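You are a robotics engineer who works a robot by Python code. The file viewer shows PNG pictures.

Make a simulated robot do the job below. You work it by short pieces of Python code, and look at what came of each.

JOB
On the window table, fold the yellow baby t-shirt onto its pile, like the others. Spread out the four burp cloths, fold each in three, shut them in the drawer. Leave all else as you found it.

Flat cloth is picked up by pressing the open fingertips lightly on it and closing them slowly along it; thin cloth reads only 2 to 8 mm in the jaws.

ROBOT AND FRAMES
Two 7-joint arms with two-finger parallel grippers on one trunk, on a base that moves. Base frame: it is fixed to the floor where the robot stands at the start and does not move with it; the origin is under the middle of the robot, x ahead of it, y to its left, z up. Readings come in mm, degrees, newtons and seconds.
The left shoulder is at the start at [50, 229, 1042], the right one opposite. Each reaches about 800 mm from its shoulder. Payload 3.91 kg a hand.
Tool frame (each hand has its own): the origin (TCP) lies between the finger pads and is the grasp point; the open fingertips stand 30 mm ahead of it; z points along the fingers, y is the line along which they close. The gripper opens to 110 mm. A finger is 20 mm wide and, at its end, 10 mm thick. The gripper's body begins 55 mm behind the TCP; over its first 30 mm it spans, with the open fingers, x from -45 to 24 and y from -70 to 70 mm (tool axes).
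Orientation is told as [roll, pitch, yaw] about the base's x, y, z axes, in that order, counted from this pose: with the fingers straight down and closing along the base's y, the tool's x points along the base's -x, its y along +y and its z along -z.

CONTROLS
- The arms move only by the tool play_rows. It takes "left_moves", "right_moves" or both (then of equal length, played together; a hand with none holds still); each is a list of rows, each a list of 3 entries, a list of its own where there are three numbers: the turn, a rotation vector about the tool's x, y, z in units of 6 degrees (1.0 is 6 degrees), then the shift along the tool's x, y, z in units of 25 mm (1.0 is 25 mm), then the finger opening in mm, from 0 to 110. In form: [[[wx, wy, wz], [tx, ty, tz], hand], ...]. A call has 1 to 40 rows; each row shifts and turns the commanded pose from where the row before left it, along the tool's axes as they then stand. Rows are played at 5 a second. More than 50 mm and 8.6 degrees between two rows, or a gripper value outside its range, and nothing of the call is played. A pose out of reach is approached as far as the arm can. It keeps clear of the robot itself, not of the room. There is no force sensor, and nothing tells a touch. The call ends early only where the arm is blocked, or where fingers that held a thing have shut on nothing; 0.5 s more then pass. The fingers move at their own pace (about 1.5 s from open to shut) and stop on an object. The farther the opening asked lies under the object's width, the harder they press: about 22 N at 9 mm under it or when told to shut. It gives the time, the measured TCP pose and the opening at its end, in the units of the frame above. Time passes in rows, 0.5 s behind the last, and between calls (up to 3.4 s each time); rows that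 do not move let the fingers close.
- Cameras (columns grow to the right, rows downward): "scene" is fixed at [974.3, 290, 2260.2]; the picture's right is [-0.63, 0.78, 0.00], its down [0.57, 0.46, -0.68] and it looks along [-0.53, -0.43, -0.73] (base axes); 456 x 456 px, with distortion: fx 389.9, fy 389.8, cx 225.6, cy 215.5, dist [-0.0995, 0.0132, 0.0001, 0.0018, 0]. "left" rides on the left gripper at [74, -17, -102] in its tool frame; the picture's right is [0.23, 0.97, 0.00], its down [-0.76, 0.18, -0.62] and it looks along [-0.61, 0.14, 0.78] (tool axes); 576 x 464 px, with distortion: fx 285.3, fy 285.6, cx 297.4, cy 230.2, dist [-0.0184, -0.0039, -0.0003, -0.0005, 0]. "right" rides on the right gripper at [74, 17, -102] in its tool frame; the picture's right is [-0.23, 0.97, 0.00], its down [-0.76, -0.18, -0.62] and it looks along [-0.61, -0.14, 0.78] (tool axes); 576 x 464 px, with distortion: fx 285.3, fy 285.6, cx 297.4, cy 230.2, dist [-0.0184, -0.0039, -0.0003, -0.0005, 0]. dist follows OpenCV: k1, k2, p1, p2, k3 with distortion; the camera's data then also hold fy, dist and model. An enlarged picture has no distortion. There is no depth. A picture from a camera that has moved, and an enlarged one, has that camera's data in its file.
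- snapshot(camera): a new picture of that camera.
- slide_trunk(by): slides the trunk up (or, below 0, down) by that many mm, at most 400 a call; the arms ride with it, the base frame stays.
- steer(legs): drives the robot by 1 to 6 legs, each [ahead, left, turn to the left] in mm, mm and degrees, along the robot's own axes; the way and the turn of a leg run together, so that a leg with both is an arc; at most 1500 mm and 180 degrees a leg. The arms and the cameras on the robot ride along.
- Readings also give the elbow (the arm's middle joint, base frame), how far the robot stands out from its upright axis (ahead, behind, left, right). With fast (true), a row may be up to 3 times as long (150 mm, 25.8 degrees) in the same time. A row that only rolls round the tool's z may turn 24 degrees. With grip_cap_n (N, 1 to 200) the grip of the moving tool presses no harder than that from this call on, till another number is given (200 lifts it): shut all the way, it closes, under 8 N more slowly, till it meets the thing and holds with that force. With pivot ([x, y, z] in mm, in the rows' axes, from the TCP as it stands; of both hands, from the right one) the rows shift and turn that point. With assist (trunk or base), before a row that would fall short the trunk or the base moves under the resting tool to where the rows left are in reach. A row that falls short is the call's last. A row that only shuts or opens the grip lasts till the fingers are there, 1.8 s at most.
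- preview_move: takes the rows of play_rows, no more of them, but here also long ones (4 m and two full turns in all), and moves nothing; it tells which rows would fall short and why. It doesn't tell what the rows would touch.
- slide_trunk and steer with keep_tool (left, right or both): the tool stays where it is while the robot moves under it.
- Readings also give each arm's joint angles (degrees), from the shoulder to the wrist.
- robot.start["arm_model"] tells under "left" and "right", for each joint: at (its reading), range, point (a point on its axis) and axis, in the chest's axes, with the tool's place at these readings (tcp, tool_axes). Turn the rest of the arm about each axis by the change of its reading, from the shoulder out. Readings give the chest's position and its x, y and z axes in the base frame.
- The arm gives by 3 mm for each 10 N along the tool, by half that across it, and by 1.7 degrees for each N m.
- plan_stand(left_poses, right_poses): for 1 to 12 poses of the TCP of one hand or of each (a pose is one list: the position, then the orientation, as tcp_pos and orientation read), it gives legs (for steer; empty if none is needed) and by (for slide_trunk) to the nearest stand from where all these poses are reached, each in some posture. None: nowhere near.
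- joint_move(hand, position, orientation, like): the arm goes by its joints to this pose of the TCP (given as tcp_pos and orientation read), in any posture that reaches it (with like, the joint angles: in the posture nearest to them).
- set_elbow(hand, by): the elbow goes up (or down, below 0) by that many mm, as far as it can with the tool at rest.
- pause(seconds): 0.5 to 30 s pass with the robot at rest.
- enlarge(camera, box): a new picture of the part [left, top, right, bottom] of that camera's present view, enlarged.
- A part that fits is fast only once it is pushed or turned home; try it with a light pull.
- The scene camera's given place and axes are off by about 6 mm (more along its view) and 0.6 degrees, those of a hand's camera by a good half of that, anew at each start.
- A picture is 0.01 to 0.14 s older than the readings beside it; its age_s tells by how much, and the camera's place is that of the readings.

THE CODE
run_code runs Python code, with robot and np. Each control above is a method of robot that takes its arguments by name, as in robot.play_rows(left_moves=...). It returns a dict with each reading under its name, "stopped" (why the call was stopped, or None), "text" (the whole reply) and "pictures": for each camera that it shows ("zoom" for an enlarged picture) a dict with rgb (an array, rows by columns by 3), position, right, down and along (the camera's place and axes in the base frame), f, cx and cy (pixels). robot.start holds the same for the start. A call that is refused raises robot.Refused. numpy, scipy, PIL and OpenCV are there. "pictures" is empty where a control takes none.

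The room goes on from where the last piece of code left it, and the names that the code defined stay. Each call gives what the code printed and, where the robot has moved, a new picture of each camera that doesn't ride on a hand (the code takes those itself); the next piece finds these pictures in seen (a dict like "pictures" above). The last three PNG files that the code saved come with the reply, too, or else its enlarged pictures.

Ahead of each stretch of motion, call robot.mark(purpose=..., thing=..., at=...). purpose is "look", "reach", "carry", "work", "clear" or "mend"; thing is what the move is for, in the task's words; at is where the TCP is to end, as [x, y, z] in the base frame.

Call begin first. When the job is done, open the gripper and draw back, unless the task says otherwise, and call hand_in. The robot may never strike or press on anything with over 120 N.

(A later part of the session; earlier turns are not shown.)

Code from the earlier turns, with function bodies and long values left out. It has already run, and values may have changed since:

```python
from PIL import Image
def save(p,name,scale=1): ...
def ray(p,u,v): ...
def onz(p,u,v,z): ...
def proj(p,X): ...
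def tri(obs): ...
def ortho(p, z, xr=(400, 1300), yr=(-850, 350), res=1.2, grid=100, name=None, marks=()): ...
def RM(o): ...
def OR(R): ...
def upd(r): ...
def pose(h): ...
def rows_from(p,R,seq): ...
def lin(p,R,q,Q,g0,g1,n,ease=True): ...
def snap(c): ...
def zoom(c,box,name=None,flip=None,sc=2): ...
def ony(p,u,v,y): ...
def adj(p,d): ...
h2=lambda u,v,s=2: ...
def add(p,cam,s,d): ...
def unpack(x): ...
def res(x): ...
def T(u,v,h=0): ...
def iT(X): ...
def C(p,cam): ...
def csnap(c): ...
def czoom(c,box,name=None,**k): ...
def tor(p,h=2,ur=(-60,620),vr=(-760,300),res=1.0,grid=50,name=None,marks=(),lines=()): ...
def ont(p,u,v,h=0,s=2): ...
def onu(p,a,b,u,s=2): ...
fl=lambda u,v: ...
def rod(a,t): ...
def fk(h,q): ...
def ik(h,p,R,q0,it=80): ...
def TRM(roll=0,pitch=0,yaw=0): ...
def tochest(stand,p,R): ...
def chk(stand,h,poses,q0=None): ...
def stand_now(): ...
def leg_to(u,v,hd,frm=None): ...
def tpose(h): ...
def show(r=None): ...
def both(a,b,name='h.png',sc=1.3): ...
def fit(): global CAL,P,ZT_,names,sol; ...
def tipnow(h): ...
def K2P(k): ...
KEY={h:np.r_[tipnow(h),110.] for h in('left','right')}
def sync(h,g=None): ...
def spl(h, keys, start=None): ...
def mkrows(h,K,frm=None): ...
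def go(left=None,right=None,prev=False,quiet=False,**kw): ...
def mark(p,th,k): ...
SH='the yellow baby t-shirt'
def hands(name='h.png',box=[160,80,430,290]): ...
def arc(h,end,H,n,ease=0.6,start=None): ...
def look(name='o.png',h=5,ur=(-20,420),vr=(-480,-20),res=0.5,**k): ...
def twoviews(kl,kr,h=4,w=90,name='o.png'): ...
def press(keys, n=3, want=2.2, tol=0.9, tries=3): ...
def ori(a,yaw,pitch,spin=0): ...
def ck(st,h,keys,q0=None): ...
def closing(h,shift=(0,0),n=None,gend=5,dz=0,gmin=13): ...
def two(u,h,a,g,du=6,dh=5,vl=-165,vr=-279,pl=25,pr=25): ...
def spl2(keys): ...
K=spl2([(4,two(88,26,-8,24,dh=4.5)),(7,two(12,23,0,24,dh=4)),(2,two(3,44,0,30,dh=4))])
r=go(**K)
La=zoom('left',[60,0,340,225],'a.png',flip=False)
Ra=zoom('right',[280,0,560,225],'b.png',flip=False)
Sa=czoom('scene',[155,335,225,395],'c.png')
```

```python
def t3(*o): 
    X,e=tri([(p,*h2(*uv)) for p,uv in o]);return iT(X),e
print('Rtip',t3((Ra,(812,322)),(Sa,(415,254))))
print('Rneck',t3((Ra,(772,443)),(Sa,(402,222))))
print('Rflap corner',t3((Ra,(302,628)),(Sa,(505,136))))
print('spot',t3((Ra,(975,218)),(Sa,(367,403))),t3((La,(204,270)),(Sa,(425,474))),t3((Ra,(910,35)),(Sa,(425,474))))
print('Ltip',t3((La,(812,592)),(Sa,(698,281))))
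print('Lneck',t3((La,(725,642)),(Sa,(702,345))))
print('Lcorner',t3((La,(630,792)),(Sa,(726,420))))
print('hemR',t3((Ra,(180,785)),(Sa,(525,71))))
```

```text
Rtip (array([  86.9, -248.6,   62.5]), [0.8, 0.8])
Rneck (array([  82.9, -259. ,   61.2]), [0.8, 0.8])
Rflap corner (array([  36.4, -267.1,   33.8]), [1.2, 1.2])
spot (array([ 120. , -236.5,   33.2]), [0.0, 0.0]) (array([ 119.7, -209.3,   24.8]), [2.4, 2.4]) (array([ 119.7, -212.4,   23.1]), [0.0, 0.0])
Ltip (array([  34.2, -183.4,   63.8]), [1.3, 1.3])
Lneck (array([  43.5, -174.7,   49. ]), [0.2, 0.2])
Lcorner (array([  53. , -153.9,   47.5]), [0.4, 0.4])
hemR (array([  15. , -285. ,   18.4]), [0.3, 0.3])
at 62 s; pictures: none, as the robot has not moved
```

```python
def kk(ul,hl,ur,hr,a=0,g=30,vl=-166,vr=-268): return [ul+6,vl,hl+4]+ori(a,90,25)+[g],[ur,vr,hr]+ori(a,-90,25)+[g]
mark('mend',SH,kk(4,24,4,22)[1])
K=spl2([(3,kk(25,76,35,80,vr=-274)),(3,kk(85,72,112,76)),(2,kk(96,42,122,46)),(4,kk(62,34,66,37)),(5,kk(6,22,6,21,vr=-272)),(2,kk(2,46,2,46,vr=-276))])
r=go(**K)
if r: both(snap('left'),snap('right'));ZS=look(ur=(-30,250),vr=(-370,-90),res=0.35,h=20);Sa=czoom('scene',[155,335,225,395],'c.png')
```

```text
left 19 rows, max step 24.7 0
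right 19 rows, max step 32.1 0
left tip [   8.8 -165.8   50.1   -0.1   24.9   90.1] err [ 0.8  0.2  0.1 -0.1 -0.1  0.1] g 30.5
right tip [   1.7 -275.5   45.6    0.1   25.1  -90. ] err [-0.3  0.5 -0.4  0.1  0.1 -0. ] g 30.5
at 66 s; pictures: scene, h.png, o.png, c.png
```

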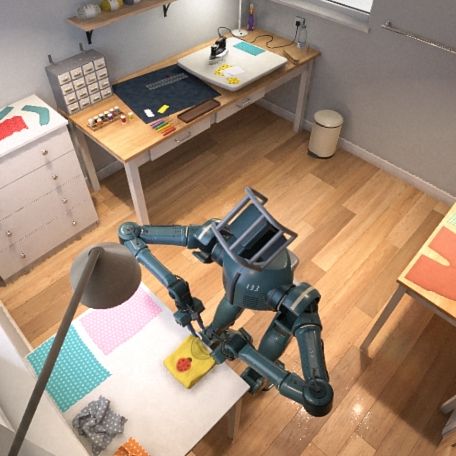

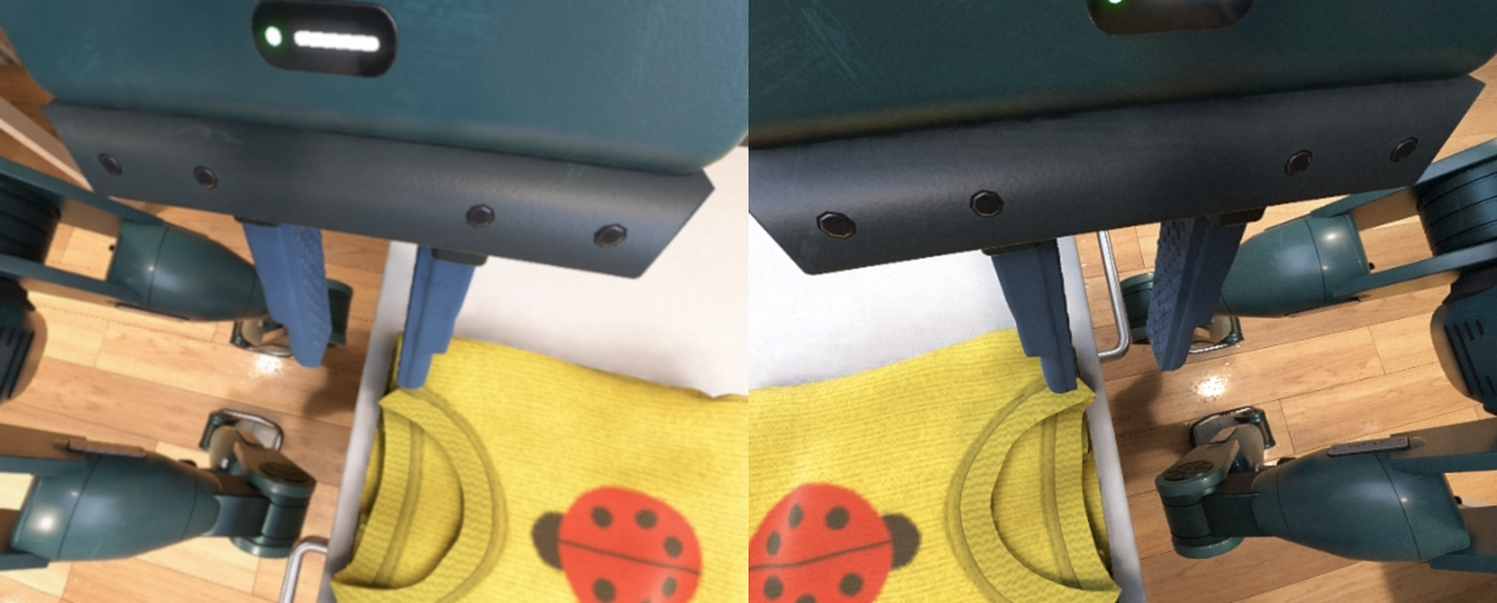

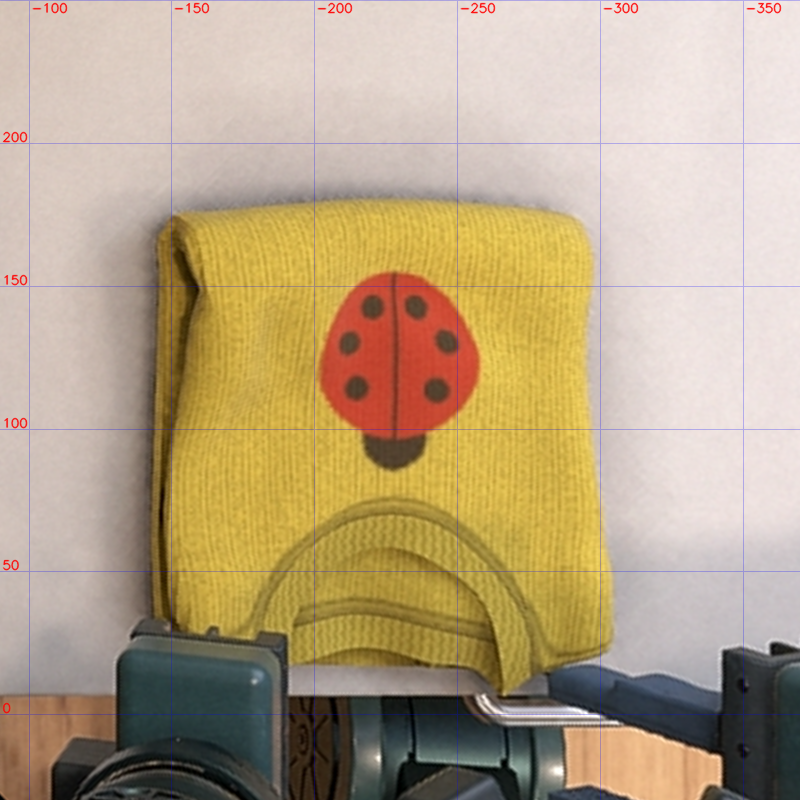

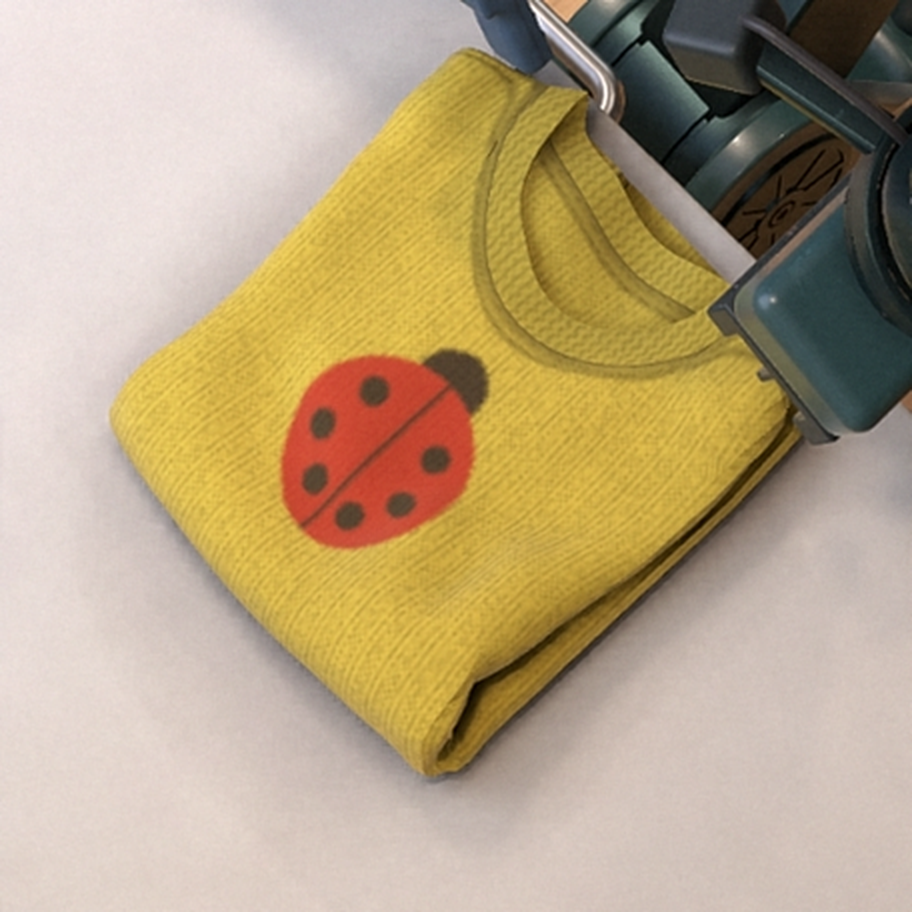

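```python
kl=[45,-162,36]+ori(-9.3,90,10)+[60];kr=[40,-273,36]+ori(-9.3,-90,34)+[60]
mark('reach',SH,kl)
r=go(left=spl('left',[(4,kl)]),right=spl('right',[(4,kr)]))
if r: show(r);twoviews(kl,kr,h=10,w=70);both(snap('left'),snap('right'))
```

```text
left 4 rows, max step 10.3 5.2
right 4 rows, max step 10.8 3.9
left tip [  45.  -162.2   35.6   -9.6   10.    88.4] err [ 0.  -0.2 -0.4 -0.2  0.1 -0. ] g 60.0
right tip [  39.1 -272.7   36.2   11.1   33.5  -83.5] err [-0.9  0.3  0.2 -0.1  0.   0.2] g 60.5
left [  40.2 -156.9   64.7] [-9.6 10.  88.4] g 60.0 j [ 111   33 -113  134  -96   61   10] el [ 20. 160. 350.]
right [  35.2 -289.5   60.7] [ 11.1  33.5 -83.5] g 60.5 j [  93   53 -104  138 -105   46   -4] el [ -31. -689.  268.]
stand [-286.1 -225.     0.5 1042.6] t 67.9
at 68 s; pictures: scene, o.png, h.png
```

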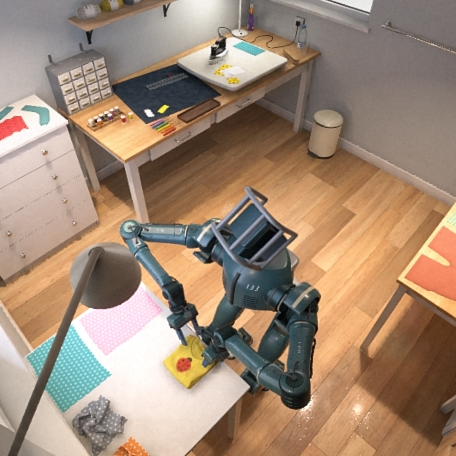

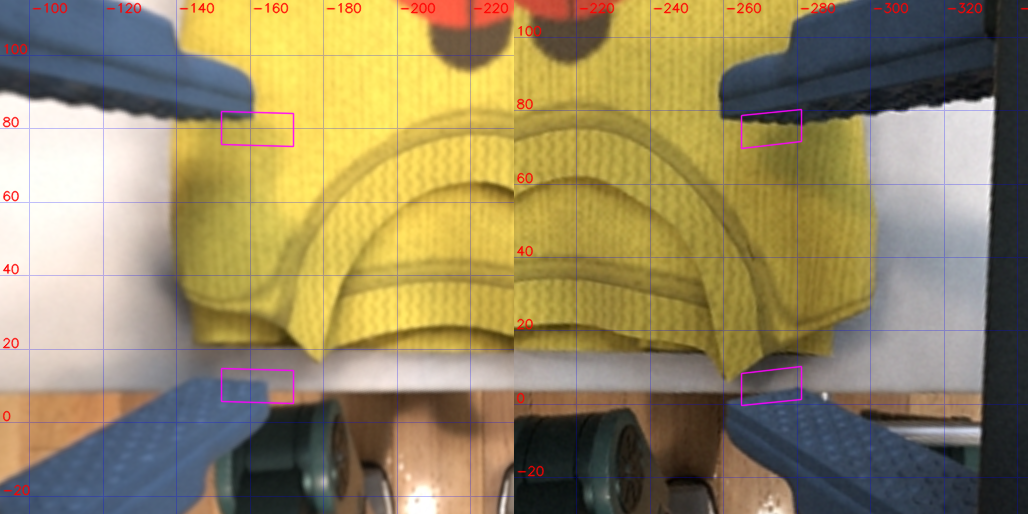

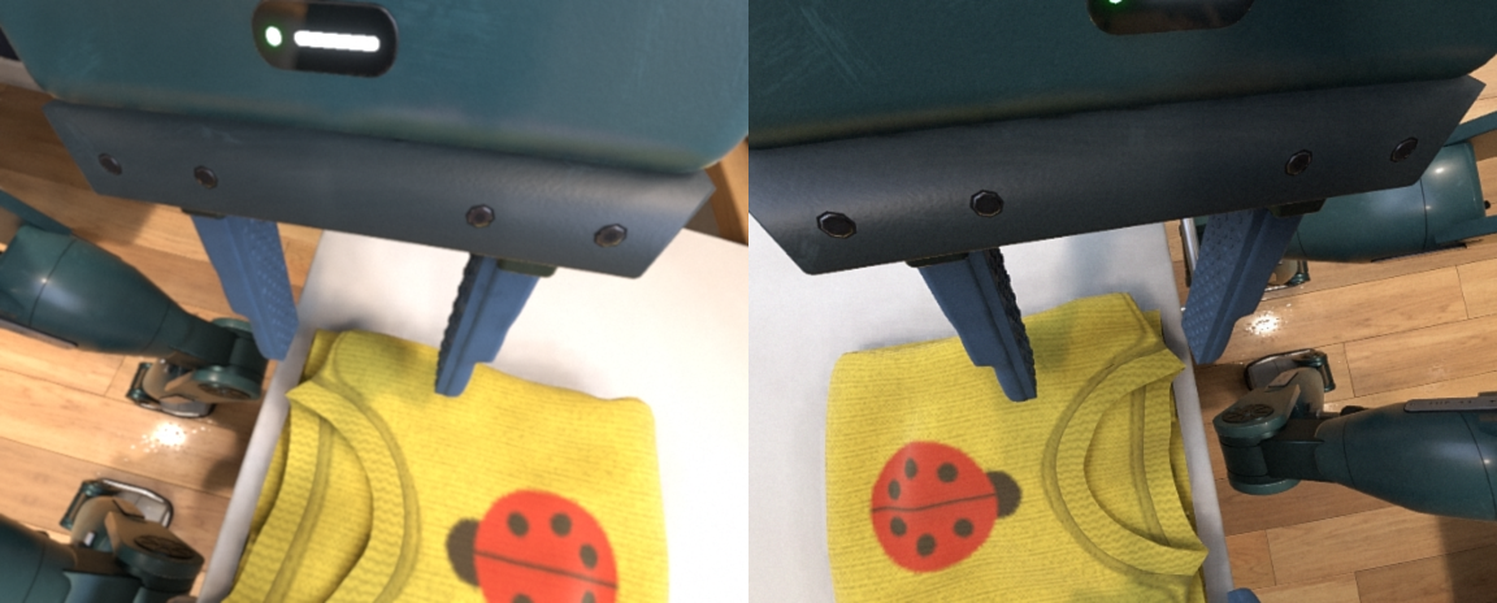

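```python
kl=[50,-159.5,5.5]+ori(-9.3,90,10)+[60];kr=[42.5,-273,5.4]+ori(-9.3,-90,34)+[60]
mark('reach',SH,kl)
press(dict(left=kl,right=kr),n=4)
both(snap('left'),snap('right'))
```

```text
left tip [  49.4 -160.1    8.5   -9.5   10.1   88.3] err [-0.6 -0.6  3.  -0.1  0.2 -0.1] g 59.8
right tip [  41.4 -272.2    9.1   11.1   33.8  -83.4] err [-1.1  0.8  3.7 -0.1  0.3  0.3] g 60.2
at 69 s; pictures: scene, h.png
```

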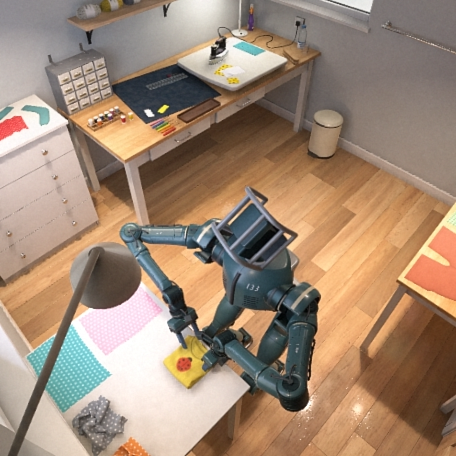

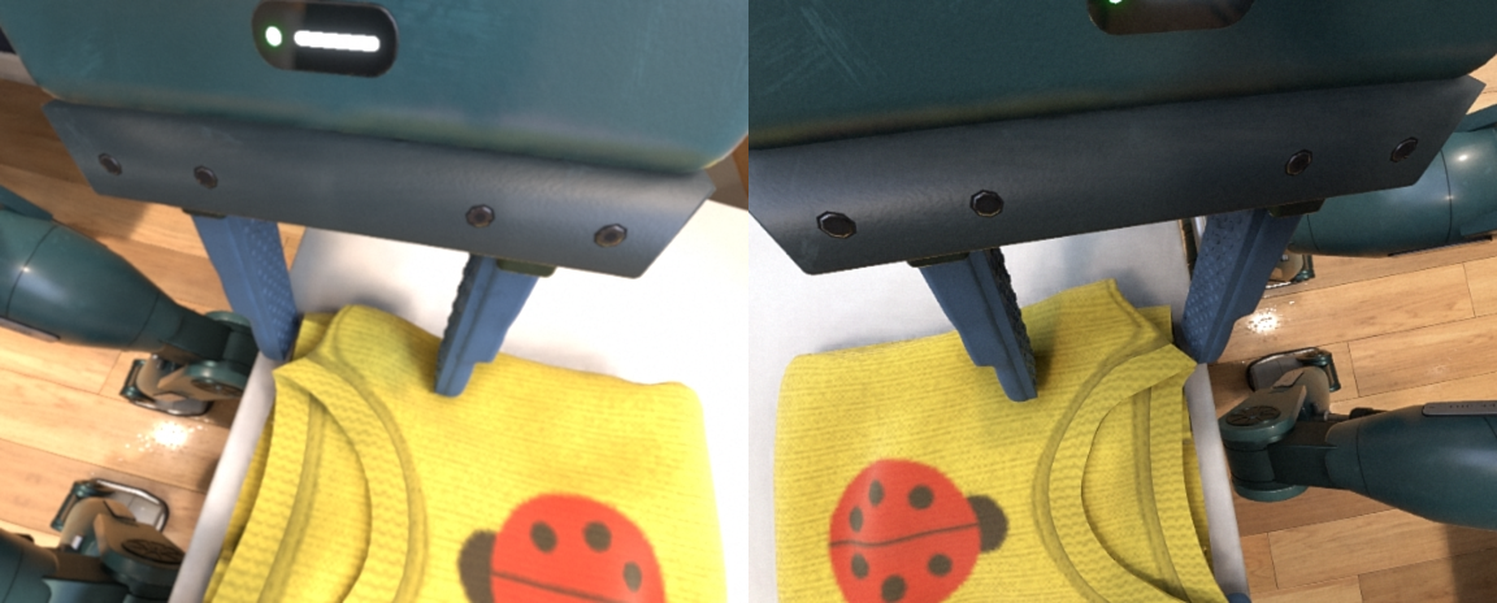

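```python
def pinch2(h,yaw,pitch,a0,a1,gend,gs):
    k=KEY[h].copy();g0=k[6];e=lambda a:np.array([np.cos(np.radians(a)),np.sin(np.radians(a))])
    Pin=k[[0,2]]+(g0/2+1)*e(a0);out=[]
    for i,g in enumerate(gs):
        gn=max(gs[min(i+1,len(gs)-1)],gend);s=(g0-gn)/(g0-gend);a=a0+(a1-a0)*s
        c=Pin-(gn/2+1)*e(a);out.append([c[0],k[1],c[1]+0.8*s]+ori(-a,yaw,pitch)+[g])
    return np.array(out)
gs=[60,55,50,45,40,35,30,25,19,13,0,0]
Kl=pinch2('left',90,10,9.3,14,17,gs);Kr=pinch2('right',-90,34,9.3,14,17,gs)
mark('work',SH,Kl[-1])
r=go(left=Kl,right=Kr)
if r: hands(box=[120,40,470,320]);Sa=czoom('scene',[155,325,235,395],'c.png')
```

```text
left 12 rows, max step 2.7 0.7
right 12 rows, max step 2.7 0.7
left tip [  71.4 -159.6   10.5  -14.5    9.6   87.4] err [ 0.1 -0.1  1.5 -0.3 -0.1 -0.2] g 10.1
right tip [  64.4 -271.8   10.    16.9   32.8  -80.5] err [ 0.5  1.2  1.1  0.2 -0.1  0.2] g 9.1
at 73 s; pictures: scene, h.png, c.png
```

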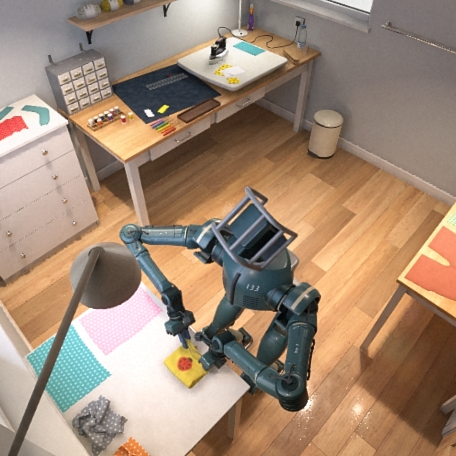

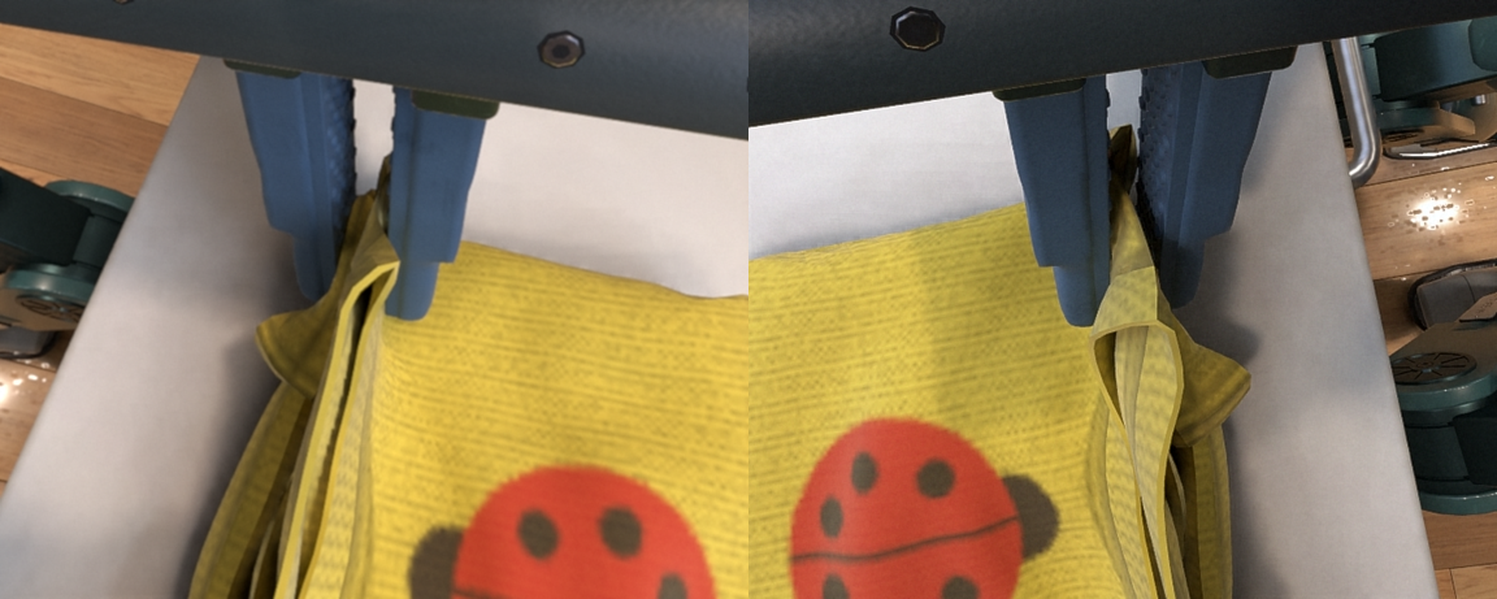

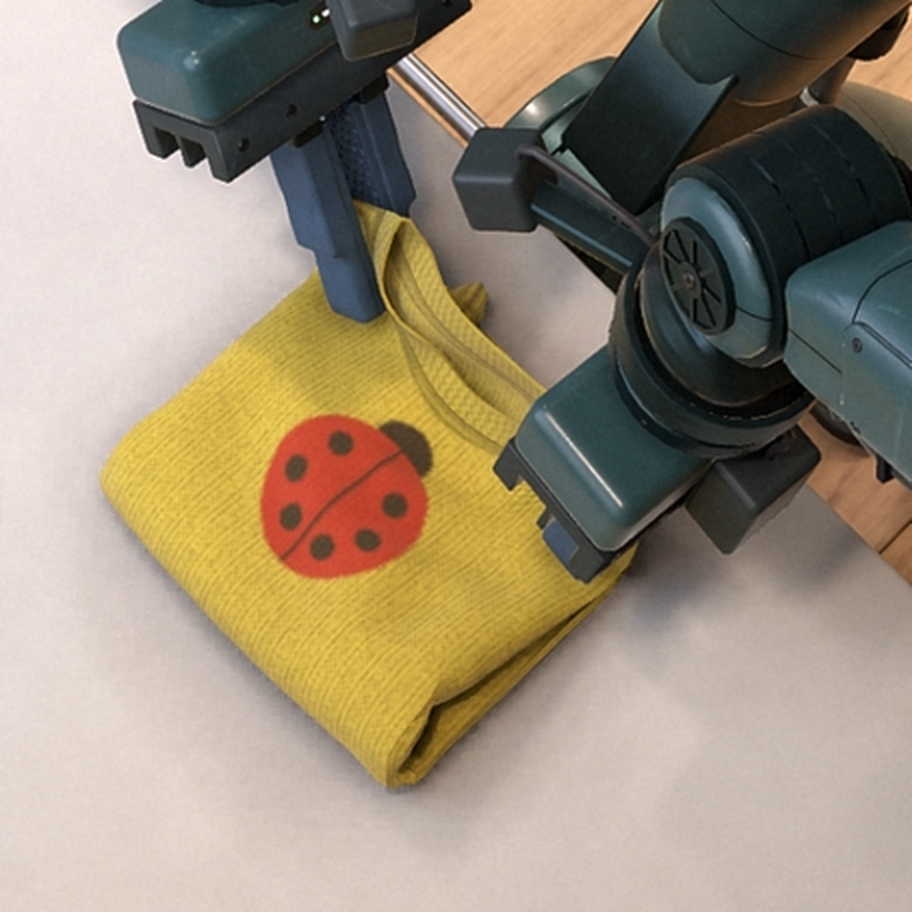

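```python
def pk(du,h,a): return [71.3+du,-159.5,h+1]+ori(a,90,10)+[0],[63.8+du,-273,h-2]+ori(a,-90,34)+[0]
mark('carry',SH,pk(70,190,-8)[0])
r=go(**spl2([(4,pk(28,62,-12)),(4,pk(62,130,-10)),(3,pk(70,190,-8))]))
if r: show(r);both(snap('left'),snap('right'));Sa=czoom('scene',[120,290,260,420],'c.png')
```

```text
left 11 rows, max step 25.1 0.8
right 11 rows, max step 25.1 0.8
left tip [ 140.6 -159.2  191.5   -8.2   10.1   88.5] err [-0.7  0.3  0.5 -0.1  0.2 -0.1] g 9.6
right tip [ 133.2 -271.6  188.     9.5   33.8  -84.6] err [-0.6  1.4  0.  -0.1  0.2 -0. ] g 8.9
left [ 136.5 -153.9  220.7] [-8.2 10.1 88.5] g 9.6 j [ 122   33 -100  107  -67   77  -19] el [ -3. 159. 400.]
right [ 129.8 -288.5  212.6] [  9.5  33.8 -84.6] g 8.9 j [109  47 -91 115 -67  61 -25] el [ -19. -665.  333.]
stand [-286.1 -225.     0.5 1041.8] t 75.6
at 77 s; pictures: scene, h.png, c.png
```

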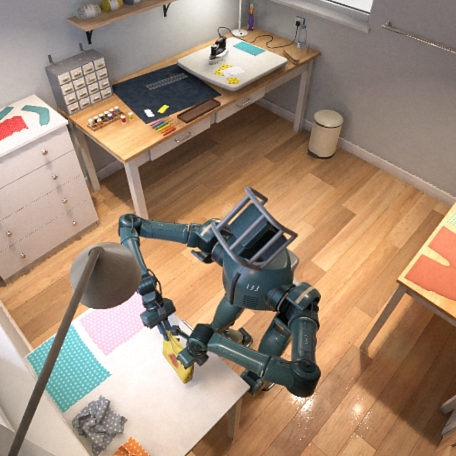

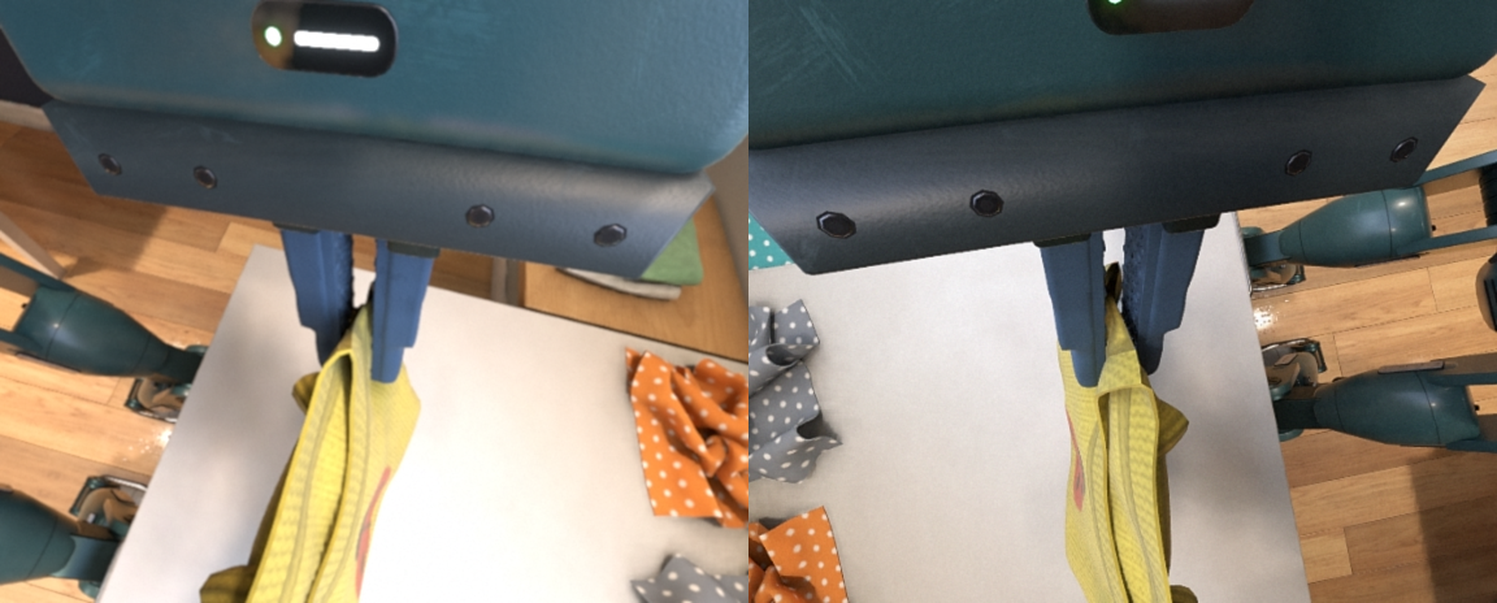

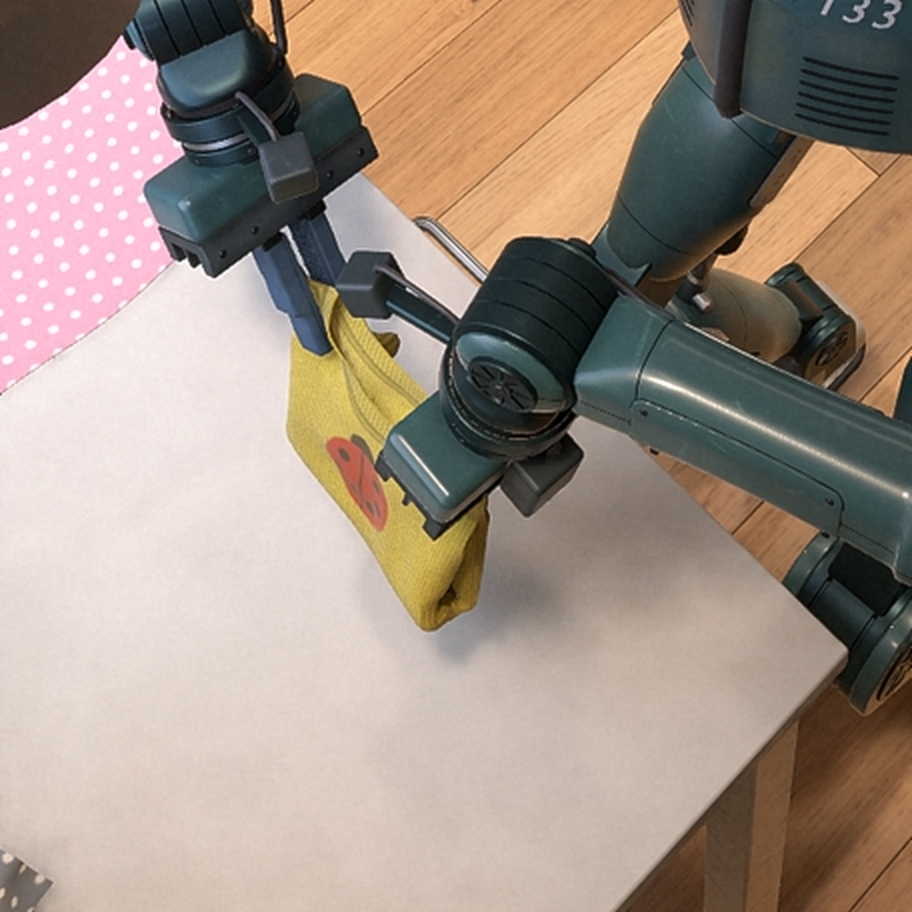

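```python
def drive(pts,**kw):
    s=stand_now();legs=[]
    for (u,v,hd) in pts:
        legs.append(leg_to(u,v,hd,s));s=np.array([u,v,hd,0])
    r=upd(robot.steer(legs=legs,**kw))
    for h in('left','right'): sync(h)
    show(r);return r
robot.mark(purpose='carry',thing=SH,at=T(320,125,220).tolist())
r=drive([(-280,280,-20),(-30,370,-35)])
both(snap('left'),snap('right'))
```

```text
left [357.2 175.9 220.2] [-8.2 10.1 52.3] g 9.4 j [ 122   33 -100  107  -67   77  -19] el [432. 510. 399.]
right [272.5  71.5 212. ] [   9.5   33.8 -120.8] g 8.6 j [109  47 -92 115 -67  61 -26] el [ -71. -145.  332.]
stand [ -22.9  367.   -36.  1041.9] t 84.3
at 85 s; pictures: scene, h.png
```

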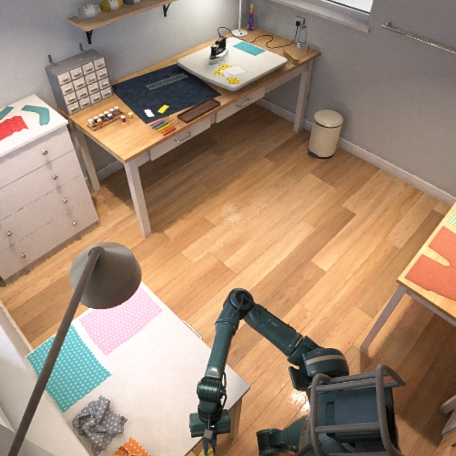

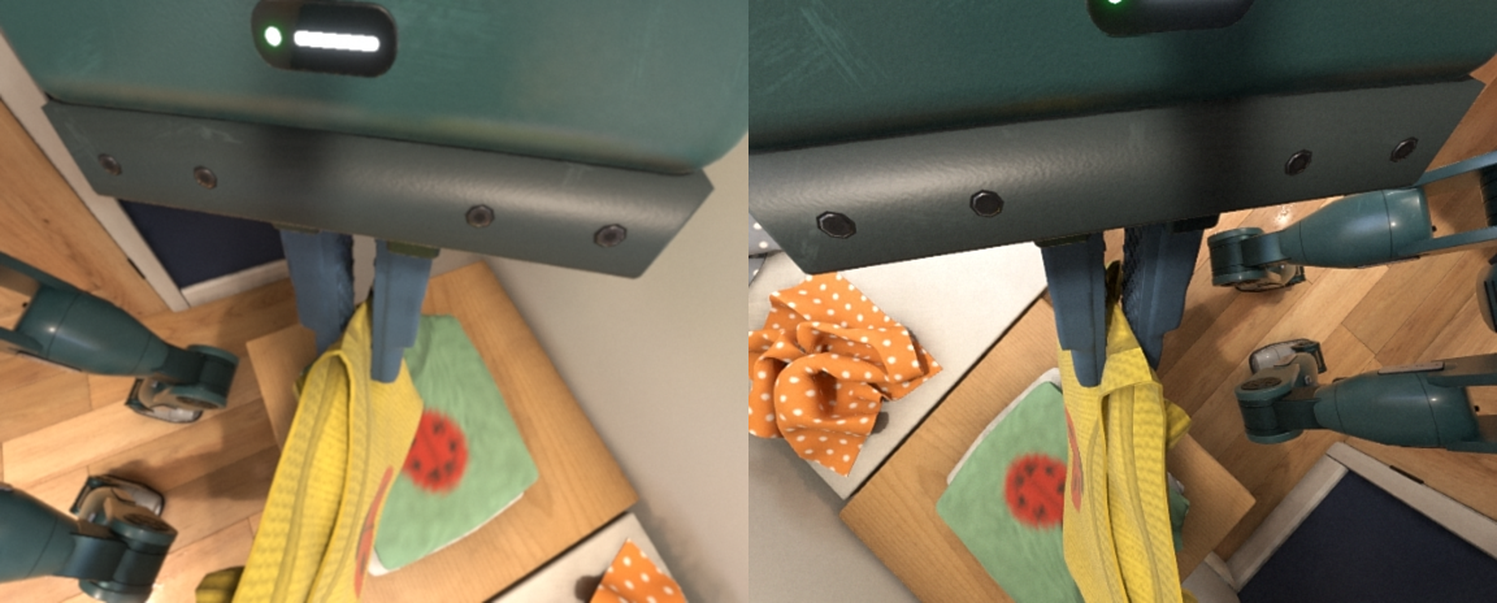

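```python
L5=snap('left');R5=snap('right')
Image.fromarray(np.hstack([tor(p,36,ur=(280,600),vr=(-20,280),res=0.5,grid=20) for p in(L5,R5)])).save('o.png')
Image.fromarray(np.hstack([tor(p,0,ur=(280,600),vr=(-20,280),res=0.5,grid=20) for p in(L5,R5)])).save('o2.png')
tor(R5,10,ur=(370,600),vr=(-220,20),res=0.3,grid=20,name='o3.png')
print(KEY)
```

```text
{'left': array([357.4, 169.2, 191. ,  -8.2,  10.1,  52.3,   0. ]), 'right': array([ 285.1,   83.1,  187.4,    9.5,   33.8, -120.8,    0. ])}
at 88 s; pictures: o.png, o2.png, o3.png
```

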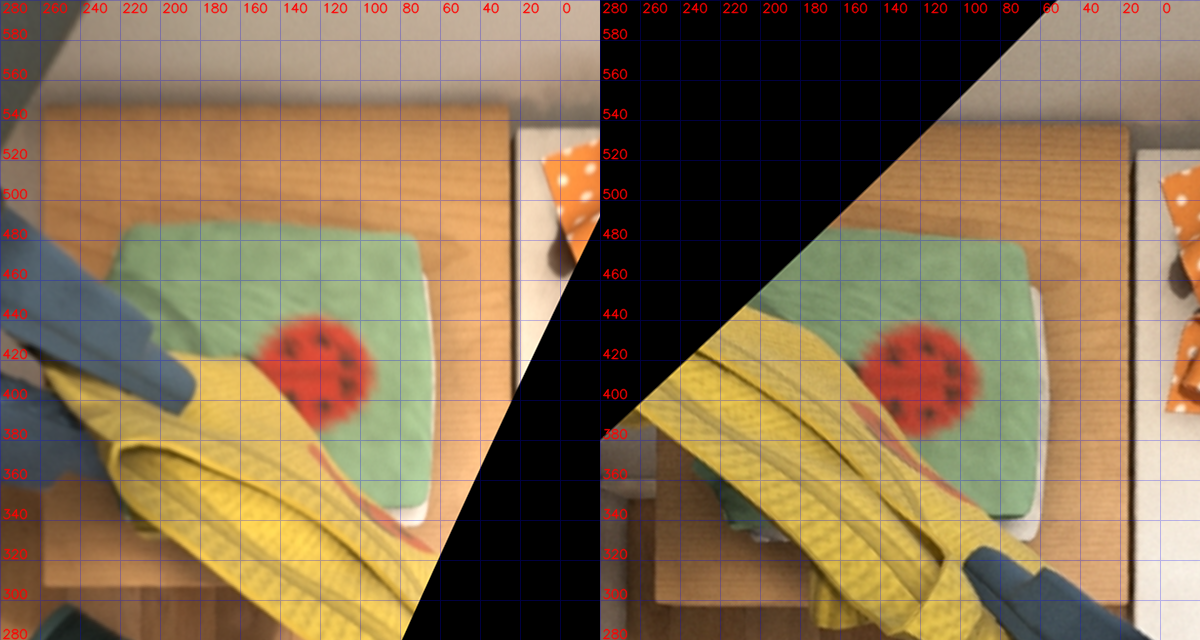

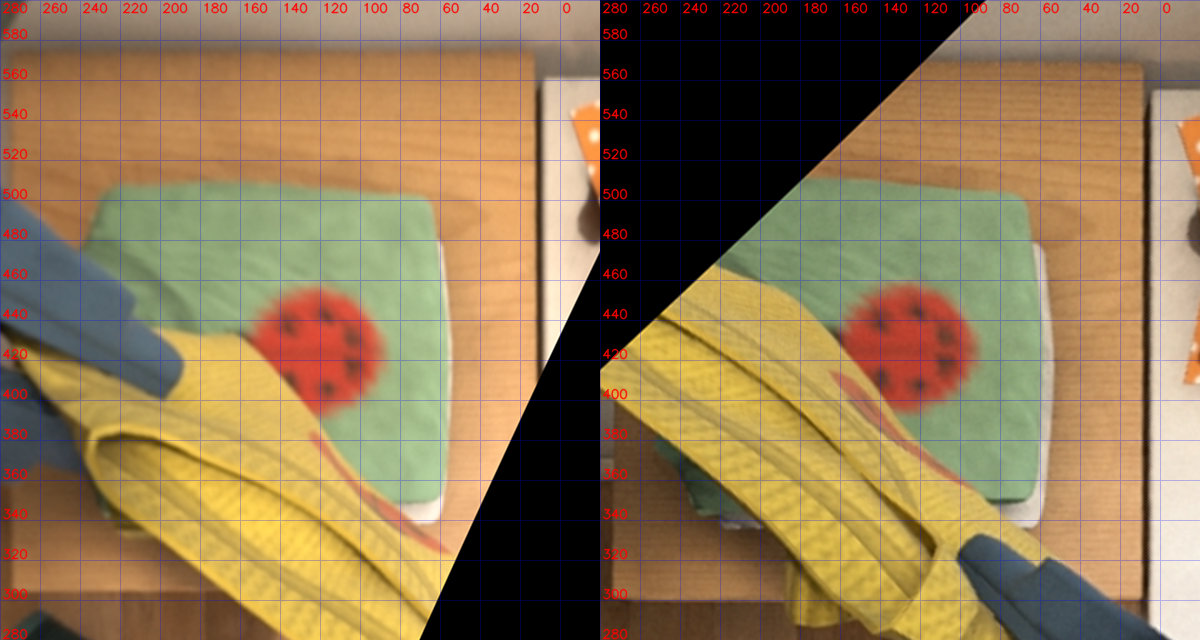

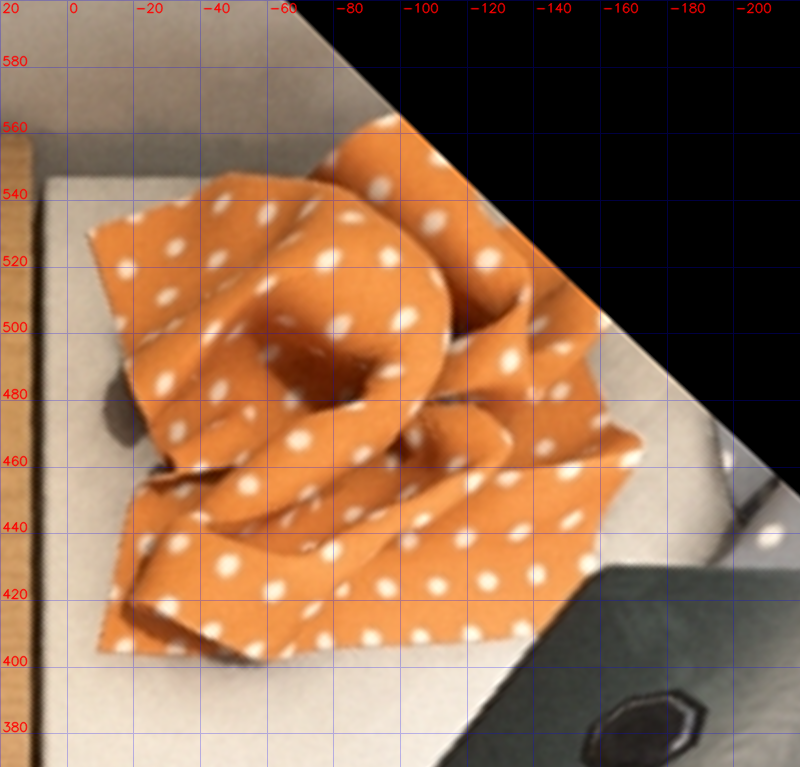

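```python
def pl2(u,v,h,a,spin,g=0,dh=3):
    # u,v: middle between the tips (right hand's reckoning)
    c,s=np.cos(np.radians(spin)),np.sin(np.radians(spin));d=np.array([-s,c])*53.7
    return [u+d[0]+7,v+d[1]+2,h+dh]+ori(a,90,10,spin)+[g],[u-d[0],v-d[1],h]+ori(a,-90,34,spin)+[g]
print(pl2(317,125,187,-8,-36))
mark('carry',SH,pl2(412,88,168,-22,-90)[0])
K=spl2([(6,pl2(365,105,190,-14,-62)),(7,pl2(412,88,168,-22,-90))])
r=go(**K)
if r:
    show(r);L5=snap('left');R5=snap('right');both(L5,R5)
    Image.fromarray(np.hstack([tor(p,38,ur=(280,600),vr=(-20,280),res=0.5,grid=20) for p in(L5,R5)])).save('o.png')
```

```text
([np.float64(355.5640680481058), np.float64(170.44421259793467), 190, np.float64(-8.121778568105173), np.float64(9.90169514653732), np.float64(52.59424527694122), 0], [np.float64(285.4359319518942), np.float64(81.55578740206532), 187, np.float64(9.621473958936662), np.float64(33.62472129476568), np.float64(-120.63716395780132), 0])
left 13 rows, max step 15.9 5.7
right 13 rows, max step 9.8 5.8
left tip [473.   88.6 170.6 -22.3   9.4  -3.8] err [ 0.3 -1.4 -0.4  0.   0.1 -0.1] g 9.4
right tip [ 359.    86.6  167.9   25.6   31.4 -165.9] err [ 0.7 -1.4 -0.1 -0.4  0.2 -0.1] g 8.4
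left [478.3  99.6 198. ] [-22.3   9.4  -3.8] g 9.4 j [ 103   27  -91   72  -67   78 -100] el [451. 460. 325.]
right [342.1  95.8 191. ] [  25.6   31.4 -165.9] g 8.4 j [ 120   20 -104  115 -107   74   58] el [ 45. -69. 404.]
stand [ -22.6  367.   -36.  1042. ] t 91.2
at 92 s; pictures: scene, h.png, o.png
```

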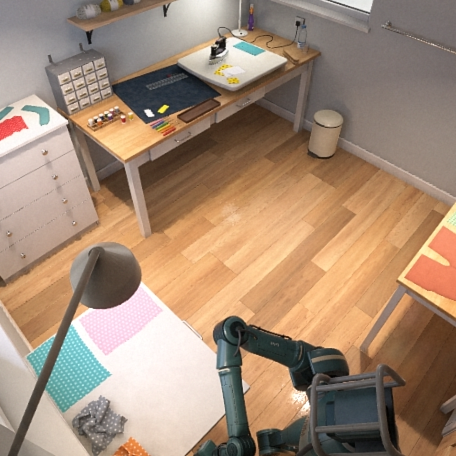

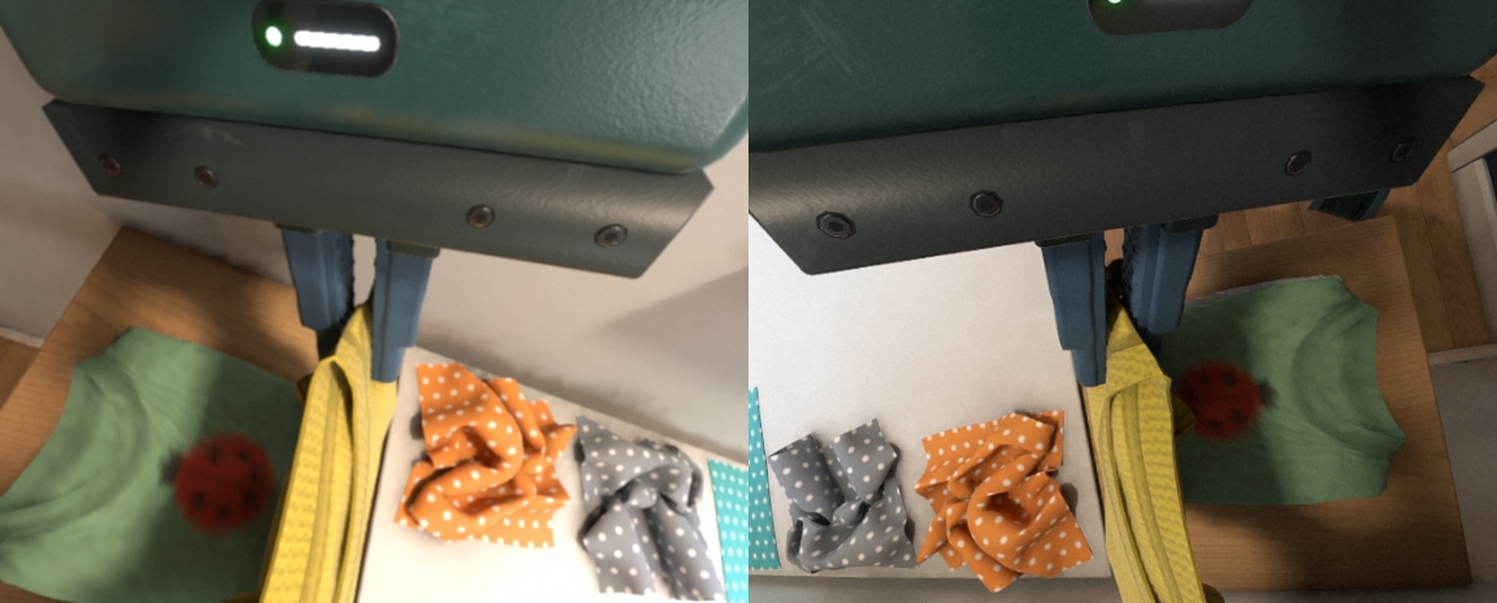

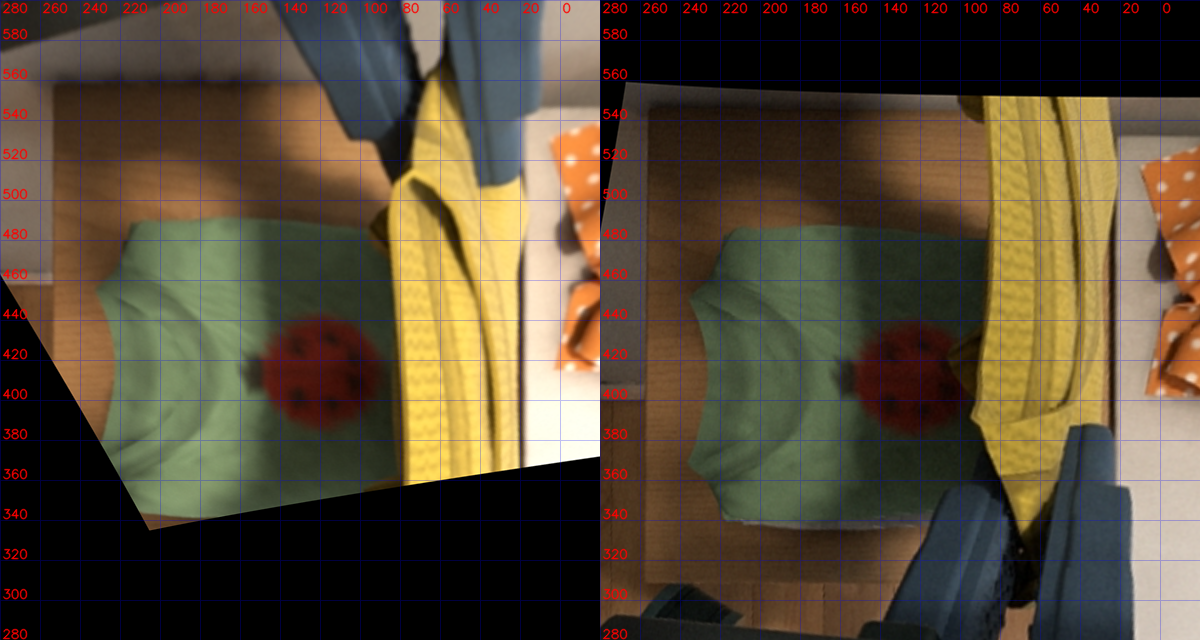

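```python
CR1=zoom('right',[300,0,576,175]);CL1=zoom('left',[20,0,290,200])
mark('carry',SH,pl2(412,170,64,-26,-90)[0])
K=spl2([(2,pl2(412,96,151,-23,-90)),(4,pl2(412,130,122,-25,-90)),(3,pl2(412,157,90,-26,-90)),(3,pl2(412,170,64,-26,-90))])
r=go(**K)
if r:
    show(r);L5=snap('left');R5=snap('right');both(L5,R5)
    Image.fromarray(np.hstack([tor(p,52,ur=(280,600),vr=(-20,280),res=0.5,grid=20) for p in(L5,R5)])).save('o.png')
```

```text
left 12 rows, max step 15.1 0.6
right 12 rows, max step 15.1 0.6
left tip [473.3 171.2  66.6 -26.2   9.1  -4.3] err [ 0.6 -0.8 -0.4  0.1  0.1  0.1] g 9.4
right tip [ 359.3  169.4   64.7   30.4   30.3 -163.4] err [ 1.  -0.6  0.7 -0.1  0.1  0.1] g 8.2
left [478.5 184.1  93.2] [-26.2   9.1  -4.3] g 9.4 j [  94   47  -95   95  -74   63 -102] el [462. 562. 274.]
right [342.4 180.2  87. ] [  30.4   30.3 -163.4] g 8.2 j [ 111   -1 -112  114 -119   78   78] el [133.   2. 367.]
stand [ -22.6  367.   -36.  1042. ] t 95.4
at 96 s; pictures: scene, h.png, o.png
```

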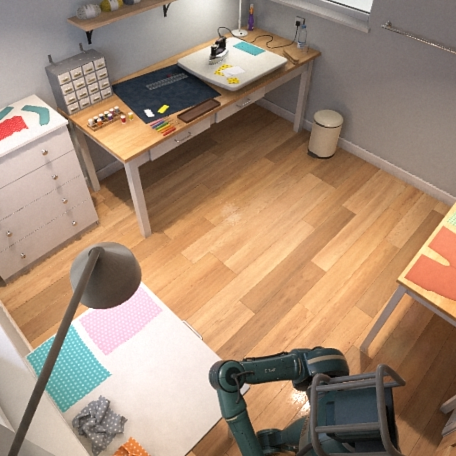

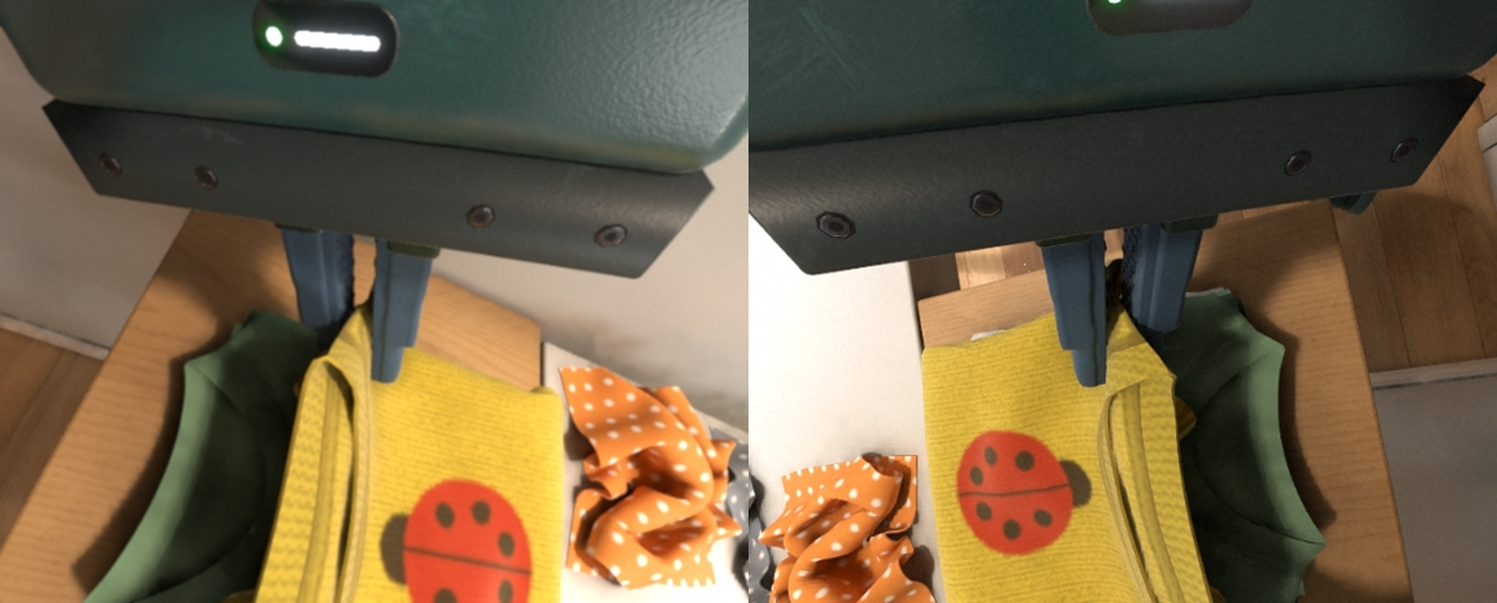

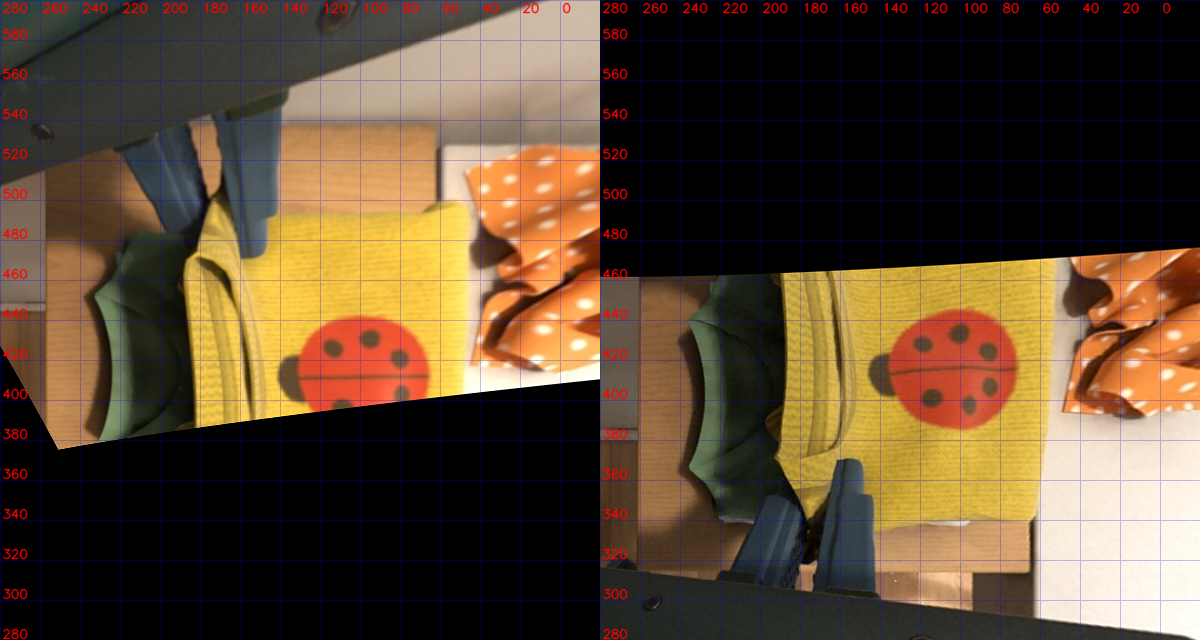

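```python
mark('clear',SH,pl2(412,252,95,-6,-90)[0])
K=spl2([(1,pl2(412,174,63,-26,-90)),(4,pl2(412,196,62,-16,-90)),(5,pl2(412,244,58,-8,-90)),(3,pl2(412,252,95,-6,-90))])
for h in K: K[h][:,6]=[0,20,26,30,30,30,30,30,30,30,30,30,30]
r=go(**K)
if r:
    show(r);L5=snap('left');R5=snap('right');both(L5,R5)
    Image.fromarray(np.hstack([tor(p,55,ur=(280,600),vr=(-20,280),res=0.5,grid=20) for p in(L5,R5)])).save('o.png')
```

```text
left 13 rows, max step 18.0 3.3
right 13 rows, max step 18.0 3.3
left tip [473.5 253.1  98.4  -6.1   9.9  -1.1] err [ 0.8 -0.9  0.4 -0.  -0.  -0.1] g 30.5
right tip [ 358.6  250.9   95.1    7.4   33.7 -176.1] err [ 0.3 -1.1  0.1  0.2 -0.1 -0.2] g 30.0
left [478.7 256.2 127.8] [-6.1  9.9 -1.1] g 30.5 j [104  48 -99  96 -70  86 -98] el [457. 571. 310.]
right [341.8 253.6 119.9] [   7.4   33.7 -176.1] g 30.0 j [ 108    0 -100  113 -112   73   82] el [136.  -2. 355.]
stand [ -22.6  367.   -36.  1042. ] t 100.3
at 100 s; pictures: scene, h.png, o.png
```

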